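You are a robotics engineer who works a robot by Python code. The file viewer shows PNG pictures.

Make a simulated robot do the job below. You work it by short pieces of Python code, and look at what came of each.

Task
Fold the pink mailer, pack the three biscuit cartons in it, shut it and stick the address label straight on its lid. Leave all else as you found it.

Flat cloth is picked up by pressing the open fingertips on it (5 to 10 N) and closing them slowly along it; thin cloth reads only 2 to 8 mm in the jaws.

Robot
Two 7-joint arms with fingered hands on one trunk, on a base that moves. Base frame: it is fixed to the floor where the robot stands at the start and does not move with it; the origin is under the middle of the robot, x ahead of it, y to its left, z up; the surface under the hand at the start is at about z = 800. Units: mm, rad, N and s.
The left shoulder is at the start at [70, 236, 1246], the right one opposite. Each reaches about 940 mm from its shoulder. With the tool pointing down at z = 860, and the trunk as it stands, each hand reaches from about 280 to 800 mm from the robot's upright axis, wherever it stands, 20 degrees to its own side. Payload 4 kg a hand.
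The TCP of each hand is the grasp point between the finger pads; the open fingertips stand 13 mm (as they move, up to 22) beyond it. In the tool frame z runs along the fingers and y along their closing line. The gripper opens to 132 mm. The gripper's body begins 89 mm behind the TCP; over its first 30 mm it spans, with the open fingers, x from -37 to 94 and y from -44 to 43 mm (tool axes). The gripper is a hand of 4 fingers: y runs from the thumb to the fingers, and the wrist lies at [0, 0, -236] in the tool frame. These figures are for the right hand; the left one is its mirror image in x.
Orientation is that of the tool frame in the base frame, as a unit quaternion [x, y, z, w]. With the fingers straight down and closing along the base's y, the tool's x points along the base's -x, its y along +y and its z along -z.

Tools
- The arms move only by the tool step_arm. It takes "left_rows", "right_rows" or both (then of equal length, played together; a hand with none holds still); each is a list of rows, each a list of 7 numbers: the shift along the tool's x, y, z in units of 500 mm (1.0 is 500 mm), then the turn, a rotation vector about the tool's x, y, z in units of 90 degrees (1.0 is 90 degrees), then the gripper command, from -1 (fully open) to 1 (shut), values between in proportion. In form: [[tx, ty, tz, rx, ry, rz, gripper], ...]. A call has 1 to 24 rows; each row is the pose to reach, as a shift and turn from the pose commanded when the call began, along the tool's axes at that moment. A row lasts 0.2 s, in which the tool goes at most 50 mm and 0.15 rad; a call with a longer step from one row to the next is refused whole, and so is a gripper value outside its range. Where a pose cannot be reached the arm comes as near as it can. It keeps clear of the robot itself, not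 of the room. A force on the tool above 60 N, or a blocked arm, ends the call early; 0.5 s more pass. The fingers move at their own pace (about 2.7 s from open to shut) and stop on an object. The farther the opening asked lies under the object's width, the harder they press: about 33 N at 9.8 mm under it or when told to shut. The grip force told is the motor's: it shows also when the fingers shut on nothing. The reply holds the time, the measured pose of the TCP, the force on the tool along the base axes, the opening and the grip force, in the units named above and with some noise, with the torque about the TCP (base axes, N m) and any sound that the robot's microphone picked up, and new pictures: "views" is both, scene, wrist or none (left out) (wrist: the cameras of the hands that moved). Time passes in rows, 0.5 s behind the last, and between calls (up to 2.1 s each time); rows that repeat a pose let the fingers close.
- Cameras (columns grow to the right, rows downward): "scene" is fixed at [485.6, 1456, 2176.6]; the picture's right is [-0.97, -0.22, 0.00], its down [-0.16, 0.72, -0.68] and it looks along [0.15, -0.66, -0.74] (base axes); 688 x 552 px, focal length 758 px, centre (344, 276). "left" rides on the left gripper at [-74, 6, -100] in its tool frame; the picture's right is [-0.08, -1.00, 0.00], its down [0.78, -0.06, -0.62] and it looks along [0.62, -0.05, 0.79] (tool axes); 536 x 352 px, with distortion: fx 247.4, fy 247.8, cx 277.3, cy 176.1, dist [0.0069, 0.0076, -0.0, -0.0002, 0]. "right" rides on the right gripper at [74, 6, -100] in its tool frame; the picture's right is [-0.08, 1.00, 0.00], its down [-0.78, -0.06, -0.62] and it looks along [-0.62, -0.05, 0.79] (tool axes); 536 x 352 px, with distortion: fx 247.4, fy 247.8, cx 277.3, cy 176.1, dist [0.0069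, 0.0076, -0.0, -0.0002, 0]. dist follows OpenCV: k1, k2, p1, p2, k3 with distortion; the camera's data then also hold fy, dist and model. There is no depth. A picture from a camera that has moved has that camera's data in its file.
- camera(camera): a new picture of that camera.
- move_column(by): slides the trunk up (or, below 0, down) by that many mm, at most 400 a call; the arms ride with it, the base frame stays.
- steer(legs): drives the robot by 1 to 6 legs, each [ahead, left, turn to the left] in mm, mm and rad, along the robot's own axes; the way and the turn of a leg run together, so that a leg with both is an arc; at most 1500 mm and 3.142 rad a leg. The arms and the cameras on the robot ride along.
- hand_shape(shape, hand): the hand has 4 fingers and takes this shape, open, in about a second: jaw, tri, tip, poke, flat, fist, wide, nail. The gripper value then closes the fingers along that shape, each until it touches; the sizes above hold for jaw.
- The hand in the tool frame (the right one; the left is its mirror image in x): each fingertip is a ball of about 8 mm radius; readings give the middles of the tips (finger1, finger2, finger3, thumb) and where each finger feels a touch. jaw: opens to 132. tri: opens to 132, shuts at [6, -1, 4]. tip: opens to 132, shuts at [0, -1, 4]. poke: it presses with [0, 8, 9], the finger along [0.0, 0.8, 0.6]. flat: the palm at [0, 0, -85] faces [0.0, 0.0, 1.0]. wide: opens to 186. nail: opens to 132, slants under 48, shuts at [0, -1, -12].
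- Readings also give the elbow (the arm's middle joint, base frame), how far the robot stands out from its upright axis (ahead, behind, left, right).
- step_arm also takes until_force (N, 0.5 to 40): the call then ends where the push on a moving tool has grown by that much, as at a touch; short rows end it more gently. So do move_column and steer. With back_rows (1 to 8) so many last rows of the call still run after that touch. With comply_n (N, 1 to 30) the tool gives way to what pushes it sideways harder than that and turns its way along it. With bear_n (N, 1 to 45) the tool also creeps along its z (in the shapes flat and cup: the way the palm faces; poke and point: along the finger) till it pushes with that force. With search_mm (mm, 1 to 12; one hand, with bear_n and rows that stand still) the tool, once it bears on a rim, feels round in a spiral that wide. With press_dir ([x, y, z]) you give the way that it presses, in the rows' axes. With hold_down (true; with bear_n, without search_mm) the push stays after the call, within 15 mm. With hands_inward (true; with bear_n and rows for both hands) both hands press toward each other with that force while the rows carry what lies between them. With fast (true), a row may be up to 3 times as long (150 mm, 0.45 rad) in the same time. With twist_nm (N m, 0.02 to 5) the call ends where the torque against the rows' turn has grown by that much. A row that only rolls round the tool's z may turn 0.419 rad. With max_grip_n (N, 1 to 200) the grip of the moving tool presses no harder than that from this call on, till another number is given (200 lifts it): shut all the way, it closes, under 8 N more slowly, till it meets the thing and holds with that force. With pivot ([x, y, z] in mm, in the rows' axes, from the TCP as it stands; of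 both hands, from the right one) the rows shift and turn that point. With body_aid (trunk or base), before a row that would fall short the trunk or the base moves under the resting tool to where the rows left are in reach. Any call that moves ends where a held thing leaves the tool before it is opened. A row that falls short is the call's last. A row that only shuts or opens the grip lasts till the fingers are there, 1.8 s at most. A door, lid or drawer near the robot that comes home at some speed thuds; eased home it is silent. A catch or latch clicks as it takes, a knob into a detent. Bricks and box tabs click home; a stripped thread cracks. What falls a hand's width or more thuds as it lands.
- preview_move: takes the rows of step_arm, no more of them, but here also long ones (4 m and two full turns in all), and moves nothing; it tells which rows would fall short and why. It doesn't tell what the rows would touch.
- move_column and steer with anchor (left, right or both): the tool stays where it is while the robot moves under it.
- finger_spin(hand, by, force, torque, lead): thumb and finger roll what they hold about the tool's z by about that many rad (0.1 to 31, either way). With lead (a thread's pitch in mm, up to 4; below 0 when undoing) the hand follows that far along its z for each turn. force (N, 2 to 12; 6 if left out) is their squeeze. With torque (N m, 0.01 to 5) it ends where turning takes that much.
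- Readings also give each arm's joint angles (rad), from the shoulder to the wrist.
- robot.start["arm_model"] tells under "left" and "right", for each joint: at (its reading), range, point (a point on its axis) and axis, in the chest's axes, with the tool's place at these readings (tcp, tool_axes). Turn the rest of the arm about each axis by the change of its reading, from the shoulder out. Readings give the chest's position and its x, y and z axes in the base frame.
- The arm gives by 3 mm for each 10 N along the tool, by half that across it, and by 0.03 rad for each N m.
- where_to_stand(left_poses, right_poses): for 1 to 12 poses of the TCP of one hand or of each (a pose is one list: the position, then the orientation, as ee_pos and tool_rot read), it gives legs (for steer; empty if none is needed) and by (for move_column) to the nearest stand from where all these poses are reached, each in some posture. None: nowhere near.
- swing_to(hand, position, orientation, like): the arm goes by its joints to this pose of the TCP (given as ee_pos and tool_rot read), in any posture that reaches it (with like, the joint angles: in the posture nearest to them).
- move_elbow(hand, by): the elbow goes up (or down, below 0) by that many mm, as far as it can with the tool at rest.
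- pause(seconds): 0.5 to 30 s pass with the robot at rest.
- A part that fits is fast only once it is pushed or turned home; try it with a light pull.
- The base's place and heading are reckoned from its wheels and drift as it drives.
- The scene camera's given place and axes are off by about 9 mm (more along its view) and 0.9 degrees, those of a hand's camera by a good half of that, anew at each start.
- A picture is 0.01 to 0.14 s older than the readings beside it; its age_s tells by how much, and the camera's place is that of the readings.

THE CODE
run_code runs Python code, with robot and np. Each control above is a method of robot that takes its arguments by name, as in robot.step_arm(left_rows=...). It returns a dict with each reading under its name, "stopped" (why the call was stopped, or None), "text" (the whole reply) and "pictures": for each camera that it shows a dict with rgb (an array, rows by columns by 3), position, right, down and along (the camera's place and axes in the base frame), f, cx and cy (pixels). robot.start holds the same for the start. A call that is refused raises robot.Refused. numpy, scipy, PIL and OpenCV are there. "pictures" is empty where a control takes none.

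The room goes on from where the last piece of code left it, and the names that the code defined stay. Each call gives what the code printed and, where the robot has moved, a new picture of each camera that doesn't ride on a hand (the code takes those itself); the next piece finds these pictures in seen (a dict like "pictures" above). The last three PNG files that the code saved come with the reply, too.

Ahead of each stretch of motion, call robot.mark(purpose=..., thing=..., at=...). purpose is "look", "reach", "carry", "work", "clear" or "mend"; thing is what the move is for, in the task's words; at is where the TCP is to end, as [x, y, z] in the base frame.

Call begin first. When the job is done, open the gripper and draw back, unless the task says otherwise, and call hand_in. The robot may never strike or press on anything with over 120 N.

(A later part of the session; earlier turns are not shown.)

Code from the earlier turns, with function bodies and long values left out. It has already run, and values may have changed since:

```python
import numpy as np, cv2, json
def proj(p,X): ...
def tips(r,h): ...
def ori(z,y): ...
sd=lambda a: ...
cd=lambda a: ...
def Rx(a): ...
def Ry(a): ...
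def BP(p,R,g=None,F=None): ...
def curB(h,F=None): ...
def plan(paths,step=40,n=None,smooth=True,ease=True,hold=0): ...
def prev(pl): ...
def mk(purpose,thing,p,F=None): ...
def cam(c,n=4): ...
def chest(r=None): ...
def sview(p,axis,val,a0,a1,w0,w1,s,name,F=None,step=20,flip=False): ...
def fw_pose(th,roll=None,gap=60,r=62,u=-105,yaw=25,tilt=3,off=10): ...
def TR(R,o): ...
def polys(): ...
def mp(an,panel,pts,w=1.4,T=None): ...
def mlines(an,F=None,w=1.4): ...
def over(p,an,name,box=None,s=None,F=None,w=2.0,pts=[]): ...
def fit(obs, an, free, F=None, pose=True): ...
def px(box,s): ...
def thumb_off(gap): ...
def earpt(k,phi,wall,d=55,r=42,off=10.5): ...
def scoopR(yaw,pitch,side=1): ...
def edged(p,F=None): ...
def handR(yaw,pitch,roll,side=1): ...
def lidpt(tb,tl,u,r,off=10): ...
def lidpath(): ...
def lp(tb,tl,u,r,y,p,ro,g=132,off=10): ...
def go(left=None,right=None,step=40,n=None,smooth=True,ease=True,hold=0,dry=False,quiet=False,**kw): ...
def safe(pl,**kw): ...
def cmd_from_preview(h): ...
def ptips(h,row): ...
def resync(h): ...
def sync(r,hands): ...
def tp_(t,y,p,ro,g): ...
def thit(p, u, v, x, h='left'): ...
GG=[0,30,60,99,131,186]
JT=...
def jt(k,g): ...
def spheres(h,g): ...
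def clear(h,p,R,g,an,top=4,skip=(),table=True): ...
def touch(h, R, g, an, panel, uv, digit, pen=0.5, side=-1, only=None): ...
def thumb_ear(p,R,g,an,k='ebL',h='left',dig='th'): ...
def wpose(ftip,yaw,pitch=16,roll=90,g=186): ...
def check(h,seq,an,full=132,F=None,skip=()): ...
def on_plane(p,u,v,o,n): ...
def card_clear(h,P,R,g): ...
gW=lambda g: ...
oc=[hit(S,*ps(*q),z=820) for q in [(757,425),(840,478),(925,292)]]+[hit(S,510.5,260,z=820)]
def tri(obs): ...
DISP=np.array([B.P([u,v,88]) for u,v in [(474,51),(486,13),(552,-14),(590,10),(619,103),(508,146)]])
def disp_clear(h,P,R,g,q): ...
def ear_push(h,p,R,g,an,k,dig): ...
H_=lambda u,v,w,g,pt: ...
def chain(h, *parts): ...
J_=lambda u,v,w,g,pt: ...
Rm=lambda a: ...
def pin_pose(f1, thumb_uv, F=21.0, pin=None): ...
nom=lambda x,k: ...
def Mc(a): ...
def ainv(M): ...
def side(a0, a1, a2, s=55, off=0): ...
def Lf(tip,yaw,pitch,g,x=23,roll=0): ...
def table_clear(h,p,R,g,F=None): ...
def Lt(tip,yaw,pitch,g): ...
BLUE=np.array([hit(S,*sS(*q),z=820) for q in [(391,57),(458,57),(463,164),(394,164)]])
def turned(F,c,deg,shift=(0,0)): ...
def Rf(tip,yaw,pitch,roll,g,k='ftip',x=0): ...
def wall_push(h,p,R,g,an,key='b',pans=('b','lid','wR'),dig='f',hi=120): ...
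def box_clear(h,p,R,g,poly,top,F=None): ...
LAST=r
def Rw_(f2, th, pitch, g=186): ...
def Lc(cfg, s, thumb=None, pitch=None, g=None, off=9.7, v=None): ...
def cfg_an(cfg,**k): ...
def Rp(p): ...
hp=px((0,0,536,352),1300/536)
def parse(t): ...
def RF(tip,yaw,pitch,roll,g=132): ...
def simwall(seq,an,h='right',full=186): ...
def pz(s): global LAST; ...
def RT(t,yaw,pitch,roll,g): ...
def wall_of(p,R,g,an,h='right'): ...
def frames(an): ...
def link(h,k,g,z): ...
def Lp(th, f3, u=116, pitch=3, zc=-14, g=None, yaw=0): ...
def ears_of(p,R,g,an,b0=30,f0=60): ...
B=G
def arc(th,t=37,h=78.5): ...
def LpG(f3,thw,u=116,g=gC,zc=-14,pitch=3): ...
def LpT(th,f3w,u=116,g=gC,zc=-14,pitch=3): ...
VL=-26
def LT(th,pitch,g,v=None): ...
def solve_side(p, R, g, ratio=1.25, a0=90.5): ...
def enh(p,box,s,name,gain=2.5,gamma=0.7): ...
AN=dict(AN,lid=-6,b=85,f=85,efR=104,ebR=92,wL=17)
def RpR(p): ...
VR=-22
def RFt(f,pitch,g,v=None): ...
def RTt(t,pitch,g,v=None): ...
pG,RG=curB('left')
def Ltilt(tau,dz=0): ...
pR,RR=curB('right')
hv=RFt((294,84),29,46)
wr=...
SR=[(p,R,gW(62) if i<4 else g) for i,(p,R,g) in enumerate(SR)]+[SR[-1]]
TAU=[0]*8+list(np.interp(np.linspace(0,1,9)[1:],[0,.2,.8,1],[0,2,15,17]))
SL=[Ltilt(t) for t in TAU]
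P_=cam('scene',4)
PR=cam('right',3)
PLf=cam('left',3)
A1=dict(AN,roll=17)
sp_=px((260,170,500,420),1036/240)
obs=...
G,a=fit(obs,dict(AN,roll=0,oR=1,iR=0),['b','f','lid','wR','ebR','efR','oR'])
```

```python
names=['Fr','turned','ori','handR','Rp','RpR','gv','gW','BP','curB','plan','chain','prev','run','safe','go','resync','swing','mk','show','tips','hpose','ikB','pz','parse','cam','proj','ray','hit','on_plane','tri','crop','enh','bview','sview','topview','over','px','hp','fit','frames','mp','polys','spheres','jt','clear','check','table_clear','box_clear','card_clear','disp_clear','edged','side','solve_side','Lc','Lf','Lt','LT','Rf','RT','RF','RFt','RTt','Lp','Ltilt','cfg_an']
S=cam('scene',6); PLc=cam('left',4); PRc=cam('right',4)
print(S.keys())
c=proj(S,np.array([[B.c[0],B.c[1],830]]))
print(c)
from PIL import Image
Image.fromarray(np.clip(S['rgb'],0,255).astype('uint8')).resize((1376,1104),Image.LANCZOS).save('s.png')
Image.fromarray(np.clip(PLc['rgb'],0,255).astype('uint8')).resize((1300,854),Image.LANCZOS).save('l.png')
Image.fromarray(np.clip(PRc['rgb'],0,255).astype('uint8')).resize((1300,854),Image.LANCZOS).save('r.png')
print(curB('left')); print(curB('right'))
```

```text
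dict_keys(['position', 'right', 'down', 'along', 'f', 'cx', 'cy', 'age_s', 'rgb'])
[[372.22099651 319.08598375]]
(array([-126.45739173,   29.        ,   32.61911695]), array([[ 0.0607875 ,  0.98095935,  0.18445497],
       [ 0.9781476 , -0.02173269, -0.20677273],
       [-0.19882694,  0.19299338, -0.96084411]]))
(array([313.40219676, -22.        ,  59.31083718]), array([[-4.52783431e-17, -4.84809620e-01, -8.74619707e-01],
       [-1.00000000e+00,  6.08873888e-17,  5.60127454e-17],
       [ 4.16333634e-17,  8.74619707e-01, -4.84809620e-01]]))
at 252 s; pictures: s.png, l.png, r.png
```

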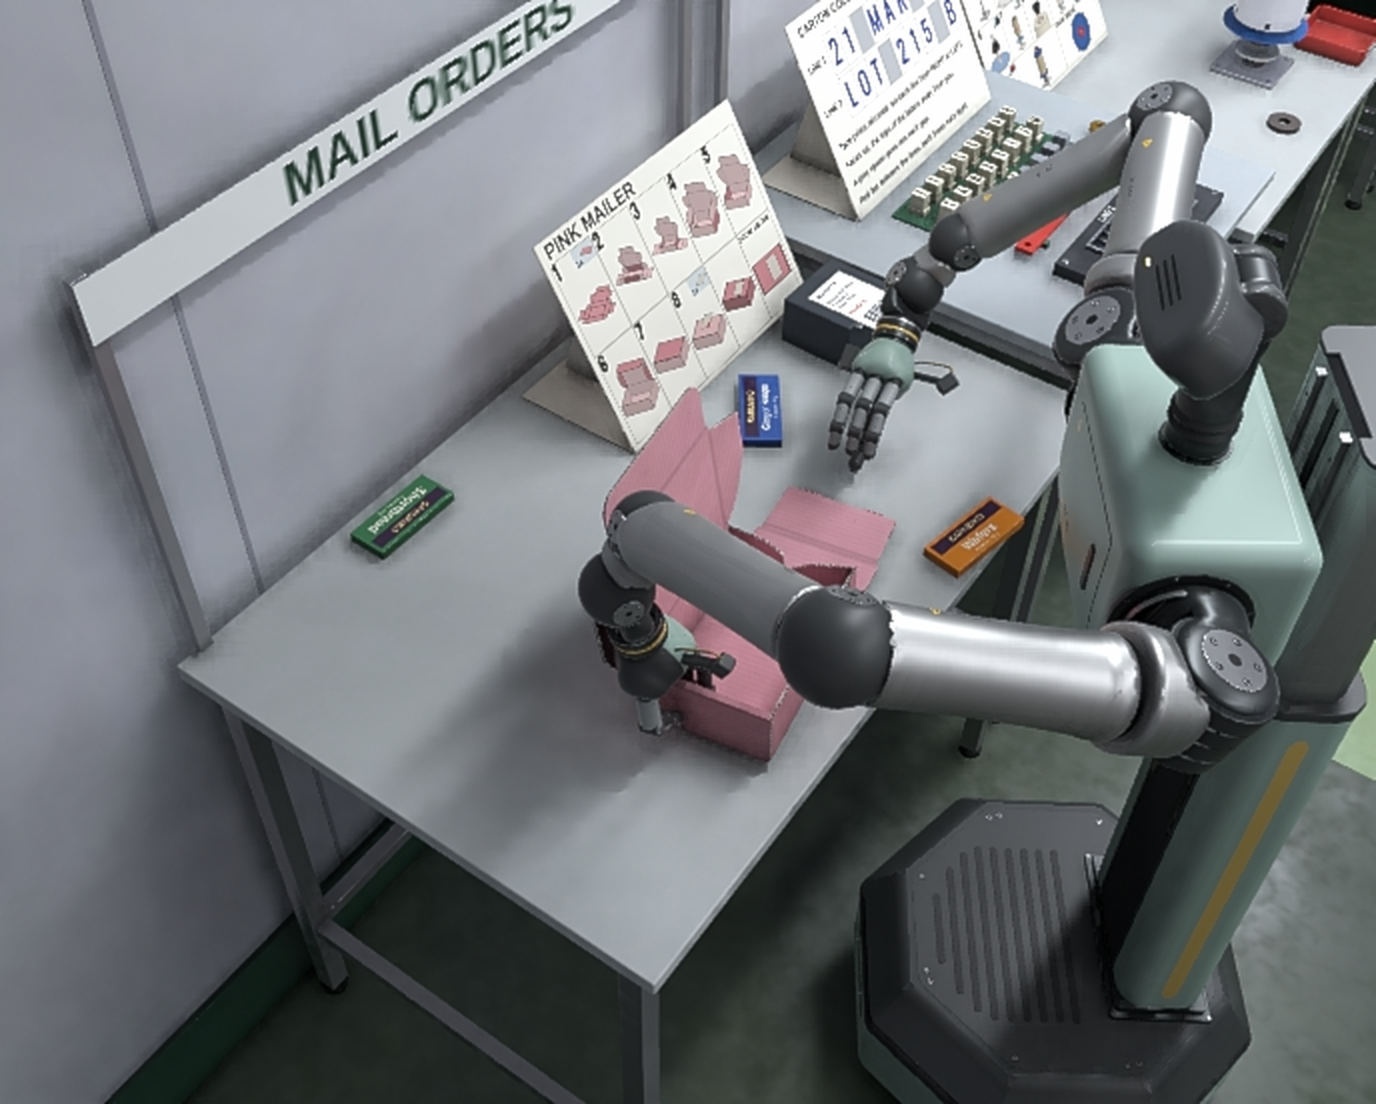

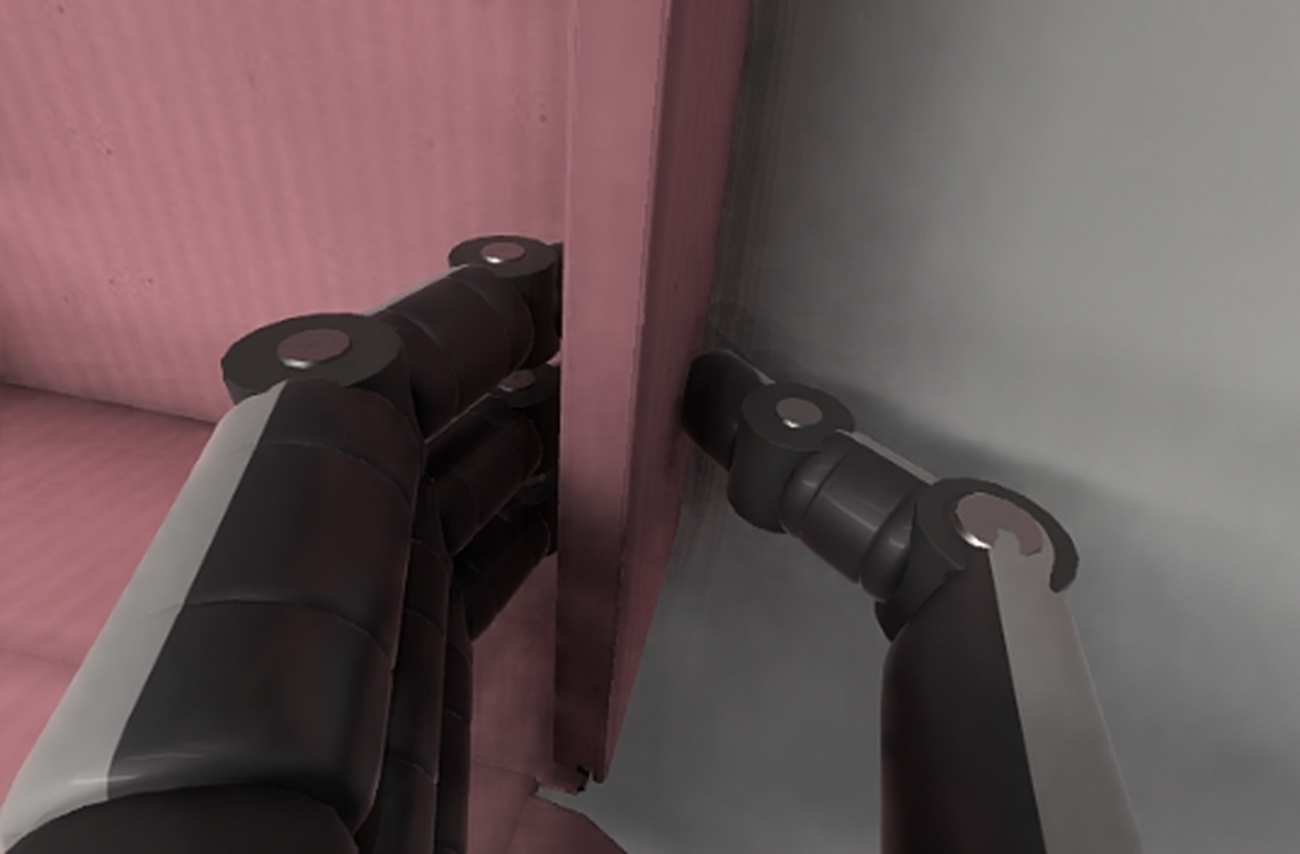

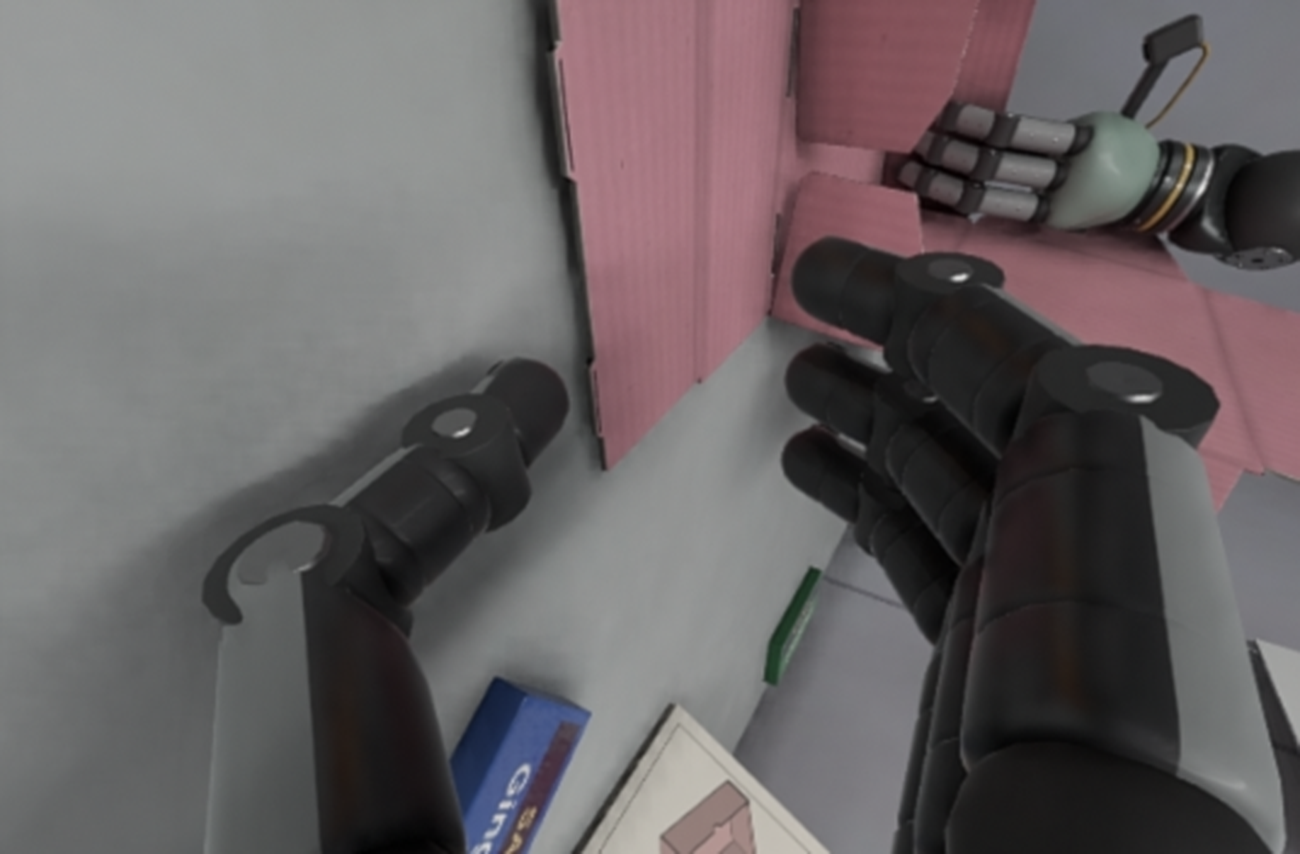

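```python
an=dict(AN,b=87,f=88,ebR=92,efR=101,wR=5,wL=17,lid=-12,tuck=0)
over(S,an,'s.png',box=(280,180,470,400),s=5,F=G)
over(PRc,an,'r.png',F=G)
over(PLc,an,'l.png',F=G)
```

```text
at 252 s; pictures: s.png, r.png, l.png
```

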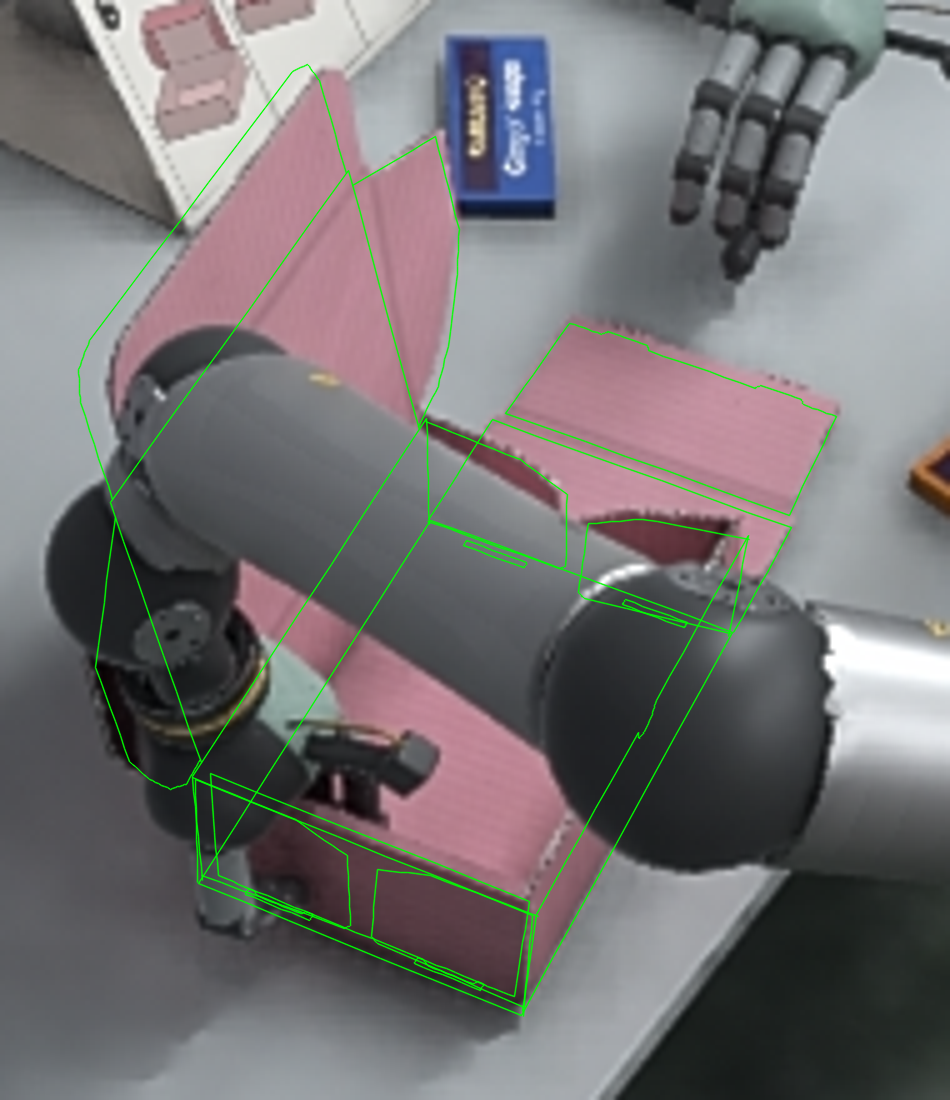

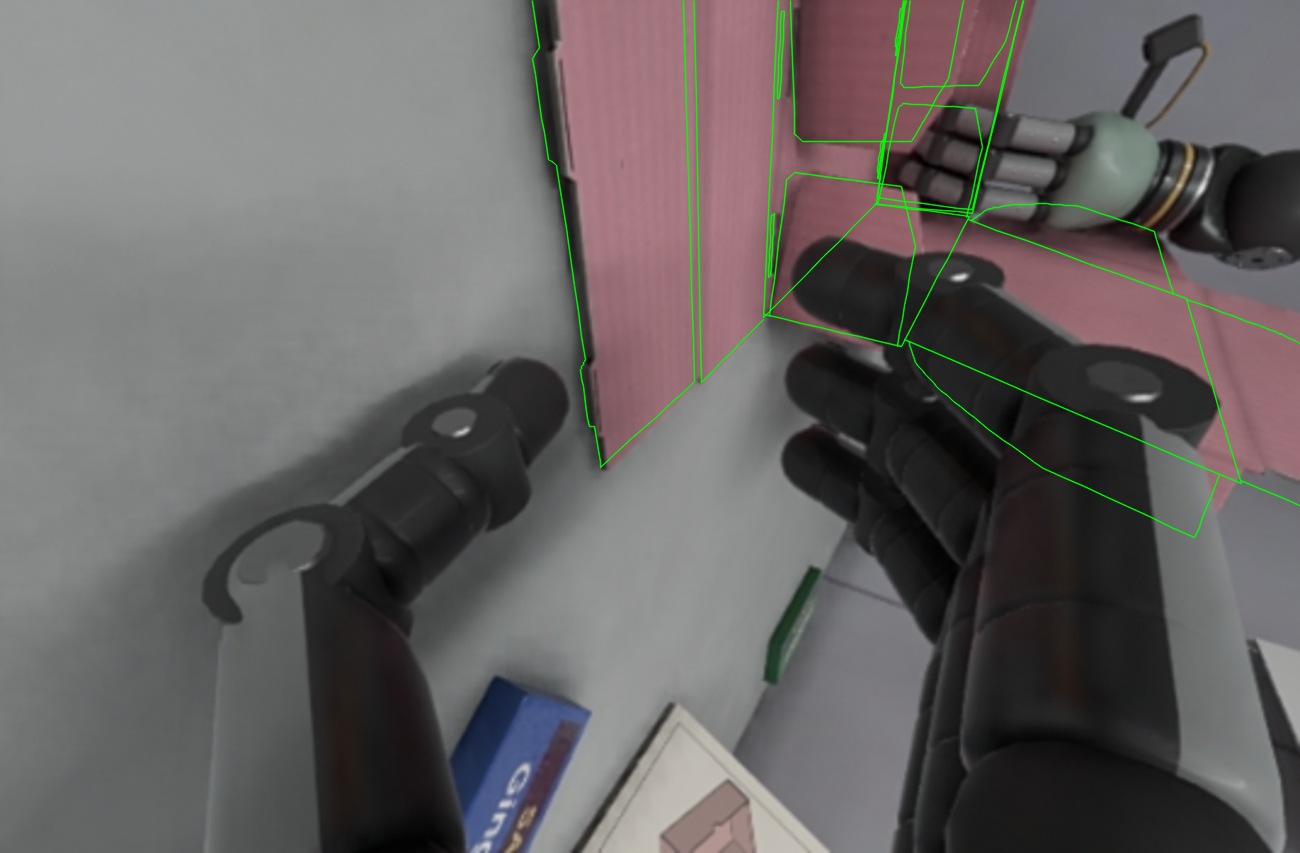

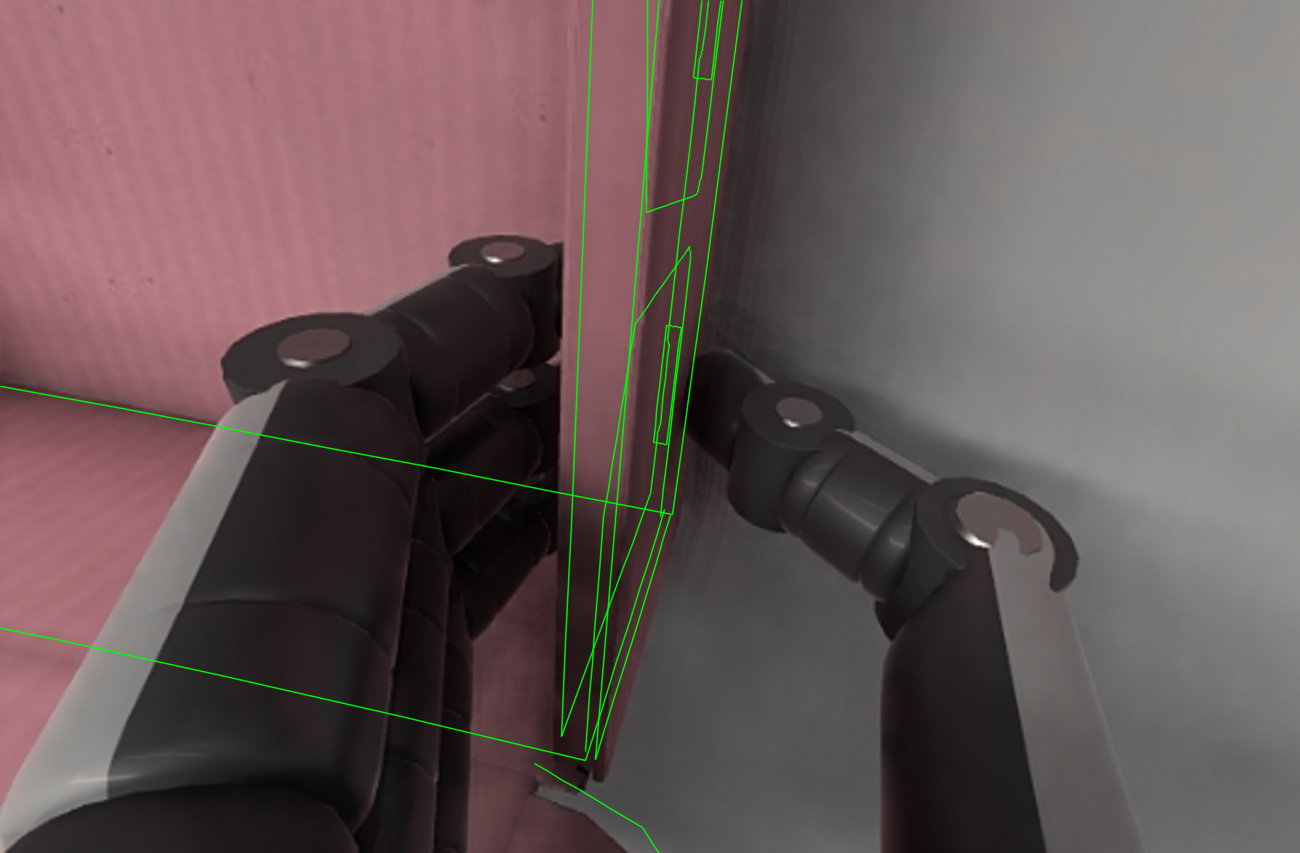

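```python
enh(PRc,(200,0,360,210),6,'r.png',gain=1.3,gamma=0.9)
enh(S,(370,230,460,310),12,'s.png',gain=1.1,gamma=1.0)
enh(S,(300,320,410,395),10,'l.png',gain=1.8,gamma=0.9)
print(G.inv(tips(LAST,'left')).round(1))
print(GG); print({k:np.array(v).round(1).tolist() for k,v in JT.items()})
print(VR,VL)
```

```text
[[-109.3    6.5   33.7]
 [-110.    30.1   29.3]
 [-109.2   52.1   25.5]
 [-129.3   30.5   29.6]]
[0, 30, 60, 99, 131, 186]
{'ftip': [[8.0, 5.0], [23.0, 5.0], [38.0, 5.0], [57.5, 5.0], [73.5, 5.0], [101.0, -11.5]], 'fdip': [[26, -6], [39, -9], [51, -12], [64, -15], [71, -16], [92, -30]], 'fpip': [[44, -37], [51, -43], [56, -47], [61, -50], [59, -49], [69, -55]], 'ttip': [[-10.0, 4.0], [-24.5, 4.0], [-39.5, 4.0], [-59.0, 4.0], [-75.5, 4.0], [-100.4, -15.5]], 'tdip': [[-18, -15], [-31, -15], [-44, -16], [-61, -17], [-72, -16], [-93, -32]], 'tpip': [[-43, -38], [-52, -43], [-59, -47], [-63, -50], [-59, -47], [-70, -55]]}
-22 -26
at 252 s; pictures: r.png, s.png, l.png
```

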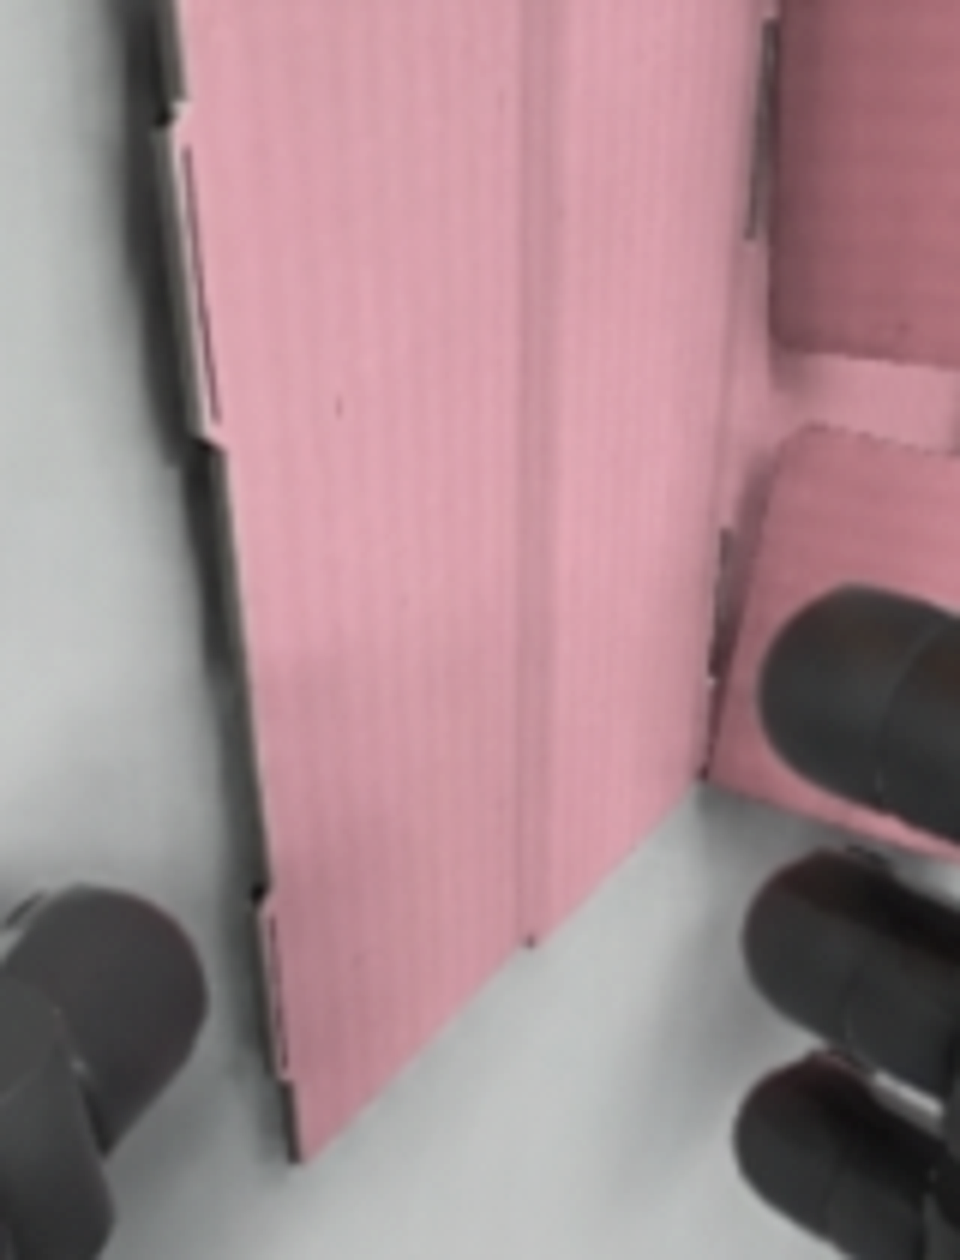

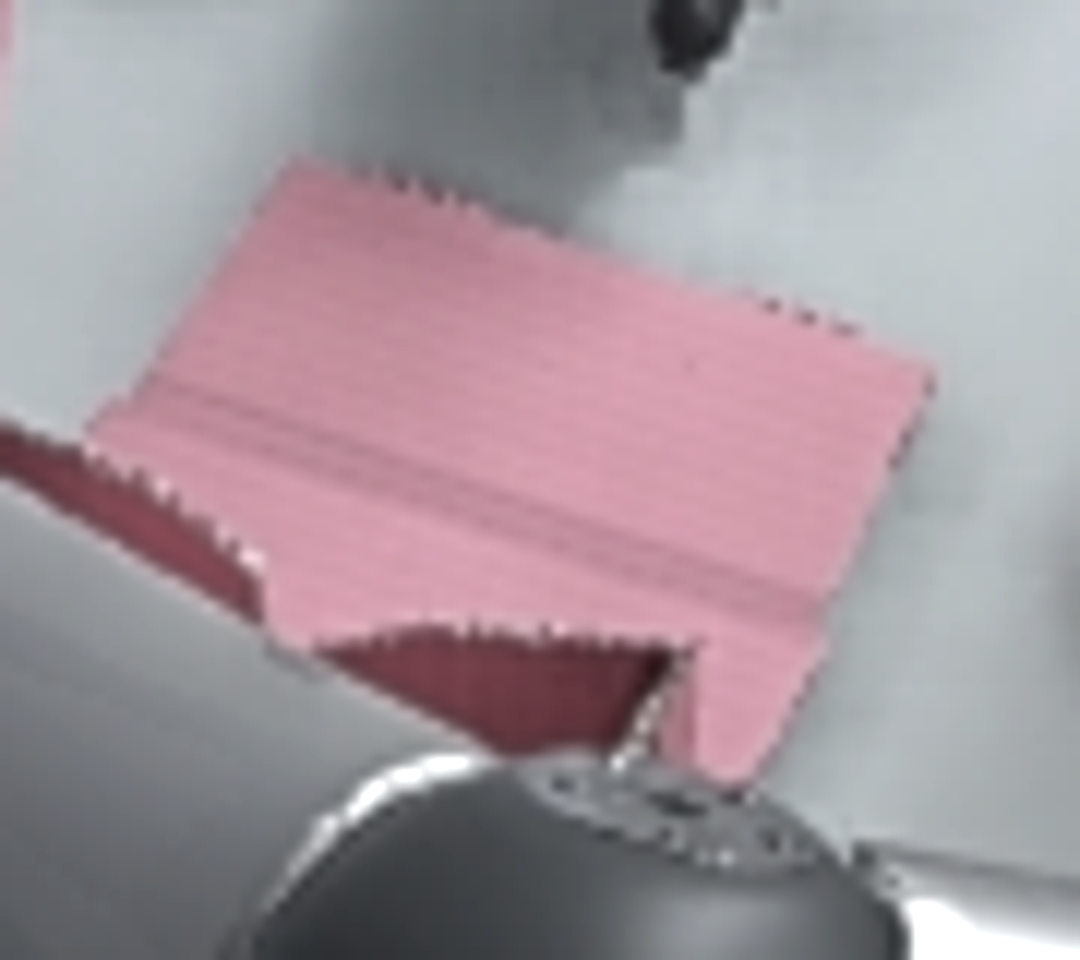

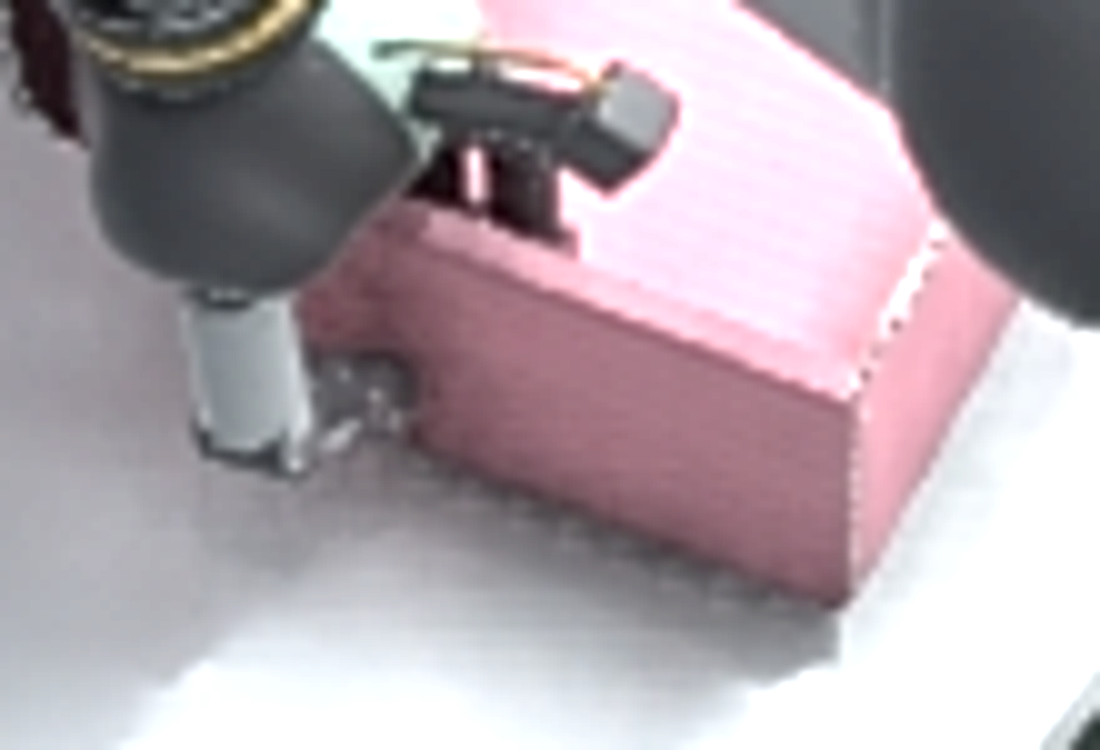

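```python
pr=px((200,0,360,210),6); ps=px((370,230,460,310),12); pl_=px((300,320,410,395),10)
E=122.3+74.7+7.3+72.6
obs=[(PRc,'iR',(E,72.8,2.8),pr(303,1163)),(PRc,'iR',(E,-29,2.8),pr(226,443)),(PRc,'iR',(E,-55,2.8),pr(188,103)),(PRc,'iR',(E,29,2.8),pr(272,893)),
     (PRc,'oR',(197,80,2.8),pr(530,943)),(PRc,'oR',(122.3,80,2.8),pr(703,778)),
     (PRc,'base',(118.2,-25.8,2.8),pr(746,240)),(PRc,'base',(118.2,-57.8,2.8),pr(764,20)),(PRc,'base',(118.2,25.8,2.8),pr(722,528)),
     (S,'iR',(E,72.8,2.8),ps(297,152)),(S,'iR',(E,-72.8,2.8),ps(935,368)),(S,'oR',(197,-80,2.8),ps(828,640)),(S,'oR',(197,80,2.8),ps(108,403)),
     (S,'oL',(-122.3,-80,0),pl_(838,611)),(S,'oL',(-197,-80,0),pl_(850,405)),(S,'f',(119.8,-152.8,0),ps(692,645))]
G2,an2=fit(obs,dict(an,tilt=2,roll=0,lift=0,oR=0),['tilt','roll','lift','f'],F=G)
G3,an3=fit(obs,dict(an,tilt=2,roll=0,lift=0,oR=0),['tilt','f'],F=G)
print(G3.inv(tips(LAST,'left')).round(1))
over(PRc,an3,'r.png',F=G3); over(PLc,an3,'l.png',F=G3)
print(curB('left',G3))
```

```text
res [-0.9  0.  -0.8 -4.7  0.5  2.4 -0.2  1.2  2.   0.5 -1.7  1.6  0.5  0.1
  0.9  0.2  0.   0.7 -0.7  0.9 -0.2 -0.2 -0.2 -0.6 -0.3 -0.4  1.5  1.
  0.7  1.   0.  -0. ]
shift [ 1.1 -1.4  0. ] turn 0.26 {'tilt': 2.4, 'roll': 0.4, 'lift': -1.0, 'f': 92.3}
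res [-1.7 -0.9 -1.1 -4.5  0.3  3.1 -0.8  0.6  1.6  0.1 -1.8  1.3  0.8  0.1
  1.4  0.4  0.1  0.6 -1.   1.6 -0.5  0.1 -0.4 -0.3 -0.6  0.2  1.5  0.8
  0.6  0.5  0.  -0. ]
shift [ 0.2 -1.4  0. ] turn 0.33 {'tilt': 2.7, 'f': 91.7}
[[-109.4    8.5   33.7]
 [-110.    32.1   29.3]
 [-109.1   54.2   25.5]
 [-129.3   32.6   29.6]]
(array([-120.99853627,   32.66746692,   32.61911695]), array([[ 0.00863482,  0.98072546,  0.19519992],
       [ 0.97999658,  0.03051428, -0.1966611 ],
       [-0.19882694,  0.19299338, -0.96084411]]))
at 252 s; pictures: r.png, l.png
```

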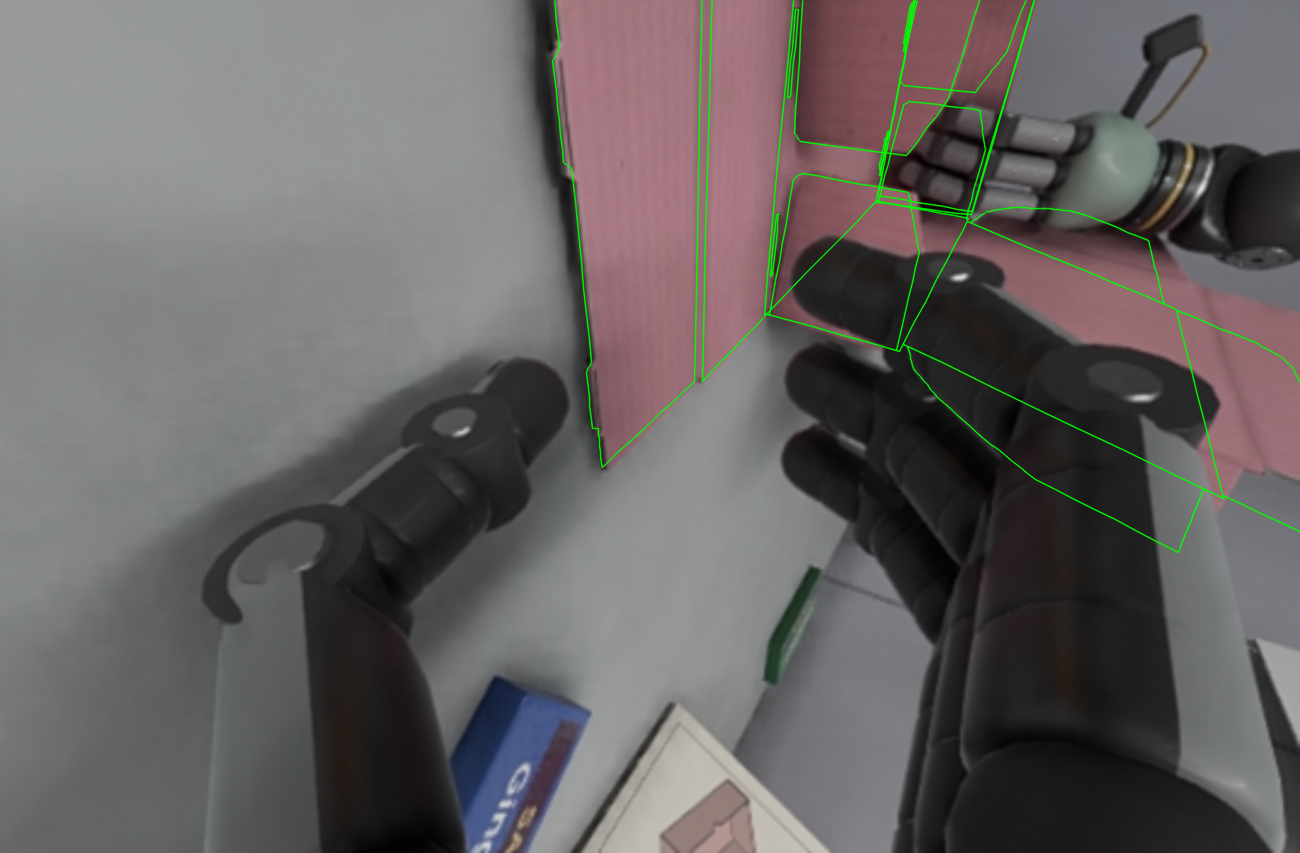

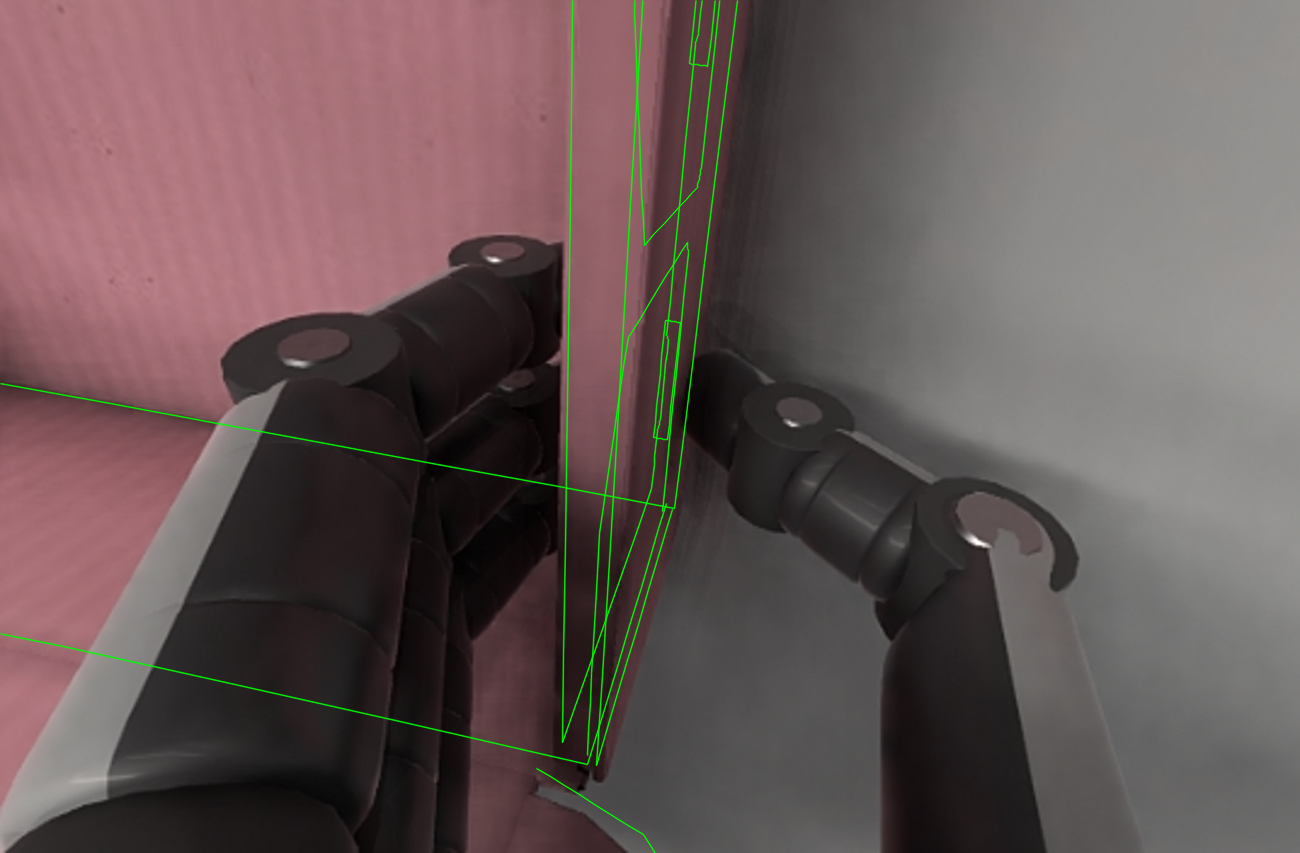

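```python
B=G3; AN=dict(an3,f=90,lid=-9)
pL0,RL0=curB('left')
def Lback(t,dz=0,g=1.0):
    # left pose with the box leaning back t degrees about its back bottom edge (now 2.7)
    c=np.array([0,79.2,0]); Q=Rx(-(t-2.7)); return BP(c+Q@(pL0-c)+[0,0,dz],Q@RL0,g)
print(B.inv(Lback(14,1)[0]).round(1),(B.R.T@Lback(14)[1])[:,2].round(2))
def RW(t,pitch,g,v=None): return BP(*RTt(t,pitch,g,v),gW(g))
pl=plan({'left':[Lback(8,.7),Lback(14,1.2)],'right':[RW((303,17),32,46),RW((294,14),33,46)]},n=6)
prev(pl)
print(check('right',pl['right'],AN,186)[:3])
def mm(t): return min(t,31+.28*t)
def sideR(a0,a1,a2,s,off):
    p,n,c1=side(a0,a1,a2,s,off); return p*[-1,1]
from scipy.optimize import brentq
def eq(a0,s,ft=0.):
    def inv(m): return m if m<43 else (m-31)/.28
    def f(d):
        a2=d*s/(2*s+7.3); Fn=mm(a2)/s
        return Fn*(s+7.3*cd(a2)+74.7*(cd(d)-ft*sd(d)))-mm(a0)
    d=brentq(f,0,89) if f(89)>0 else 89; a2=d*s/(2*s+7.3); return a0,d-a2,a2
for a0 in (5,12,20,30,40,50,60,66,72,78):
  out=[]
  for ft in (0,.3):
    s=50
    for _ in range(3):
        c=eq(a0,s,ft); s=50-9.2*np.radians(sum(c))
    out.append((np.round(c).tolist(),round(sum(c)),round(s),sideR(*c,s,10.6).round(0).tolist()))
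  print(out)
```

```text
[-121.    40.    42.1] [ 0.2  -0.38 -0.9 ]
PREVIEW every row is in reach
left fingertips at the last pose, as now bent (base frame): [[685.0, 464.0, 848.0], [706.0, 459.0, 840.0], [726.0, 454.0, 831.0], [711.0, 479.0, 839.0]]
right fingertips at the last pose, as now bent (base frame): [[538.0, 122.0, 868.0], [560.0, 116.0, 867.0], [582.0, 111.0, 867.0], [551.0, 82.0, 814.0]]
[(5, 4.8, 'table', 'thtip'), (4, 6.4, 'table', 'thtip'), (3, 9.8, 'table', 'thtip')]
[([5.0, 2.0, 2.0], 9, 49, [254.0, 6.0]), ([5.0, 2.0, 2.0], 9, 49, [254.0, 6.0])]
[([12.0, 5.0, 4.0], 21, 47, [250.0, 26.0]), ([12.0, 5.0, 5.0], 22, 47, [249.0, 26.0])]
[([20.0, 8.0, 7.0], 36, 44, [241.0, 48.0]), ([20.0, 9.0, 8.0], 36, 44, [241.0, 48.0])]
[([30.0, 12.0, 11.0], 53, 41, [226.0, 70.0]), ([30.0, 49.0, 40.0], 119, 31, [183.0, 78.0])]
[([40.0, 17.0, 14.0], 71, 39, [206.0, 89.0]), ([40.0, 49.0, 40.0], 129, 29, [169.0, 86.0])]
[([50.0, 19.0, 16.0], 84, 36, [187.0, 101.0]), ([50.0, 50.0, 39.0], 139, 28, [155.0, 92.0])]
[([60.0, 20.0, 17.0], 97, 34, [167.0, 109.0]), ([60.0, 50.0, 39.0], 149, 26, [140.0, 95.0])]
[([66.0, 49.0, 40.0], 155, 25, [131.0, 96.0]), ([66.0, 50.0, 39.0], 155, 25, [131.0, 96.0])]
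[([72.0, 50.0, 39.0], 161, 24, [122.0, 96.0]), ([72.0, 50.0, 39.0], 161, 24, [122.0, 96.0])]
[([78.0, 51.0, 38.0], 167, 23, [113.0, 96.0]), ([78.0, 51.0, 38.0], 167, 23, [113.0, 96.0])]
at 252 s; pictures: scene
```

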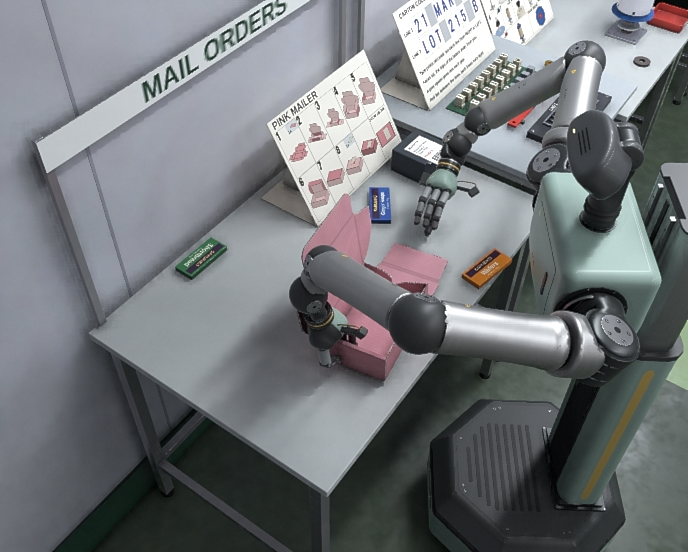

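```python
mk('reach','pink mailer right side',B.inv(pl['right'][-1][0]))
r=safe(pl)
print(B.inv(tips(r,'right')).round(1)); print(B.inv(tips(r,'left')).round(1), r.get('left_touch'))
PRc=cam('right',4); S=cam('scene',4)
an=dict(AN,tilt=14)
over(PRc,an,'r.png'); over(S,an,'s.png',box=(280,180,470,400),s=5)
```

```text
t 254.4 stopped: None
  left B [-121.3   40.    42.1] F [ 0.3  0.2 -0.3] gap 10.5 gf 33.1 q [ 1.93 -0.04 -2.37  1.06 -1.3   1.09  0.54]
  right B [279.7 -20.6  42.5] F [-0.5 -0.1  0.3] gap 46.1 gf 0.1 q [ 0.89  2.01 -1.5   2.4  -0.26  0.51  0.87]
   left_touch: [[-22.8, 5.7, 3.1], [0.2, 6.0, 2.8], [23.1, 5.5, 4.0], [0.0, -3.0, 1.4]] | left joints allow a turn about the tool's z of: [3.84, -2.618] | right joints allow a turn about the tool's z of: [2.094, -3.84] | stops so far: 1, the hardest at 64 N
   err left [-0.3  0.1 -0.2] [0.1 0.  0. ]
   err right [ 0.   1.4 -0.9] [ 0.1  0.1 -0. ]
[[257.9 -43.8  66.3]
 [258.3 -21.3  65.7]
 [258.3   2.4  65.5]
 [294.3 -20.1  13.1]]
[[-109.4   17.6   48.6]
 [-110.5   38.9   39.2]
 [-109.5   59.9   31.1]
 [-129.8   39.4   39.2]] [[-22.8, 5.7, 3.1], [0.2, 6.0, 2.8], [23.1, 5.5, 4.0], [0.0, -3.0, 1.4]]
at 254 s; pictures: scene, r.png, s.png
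```

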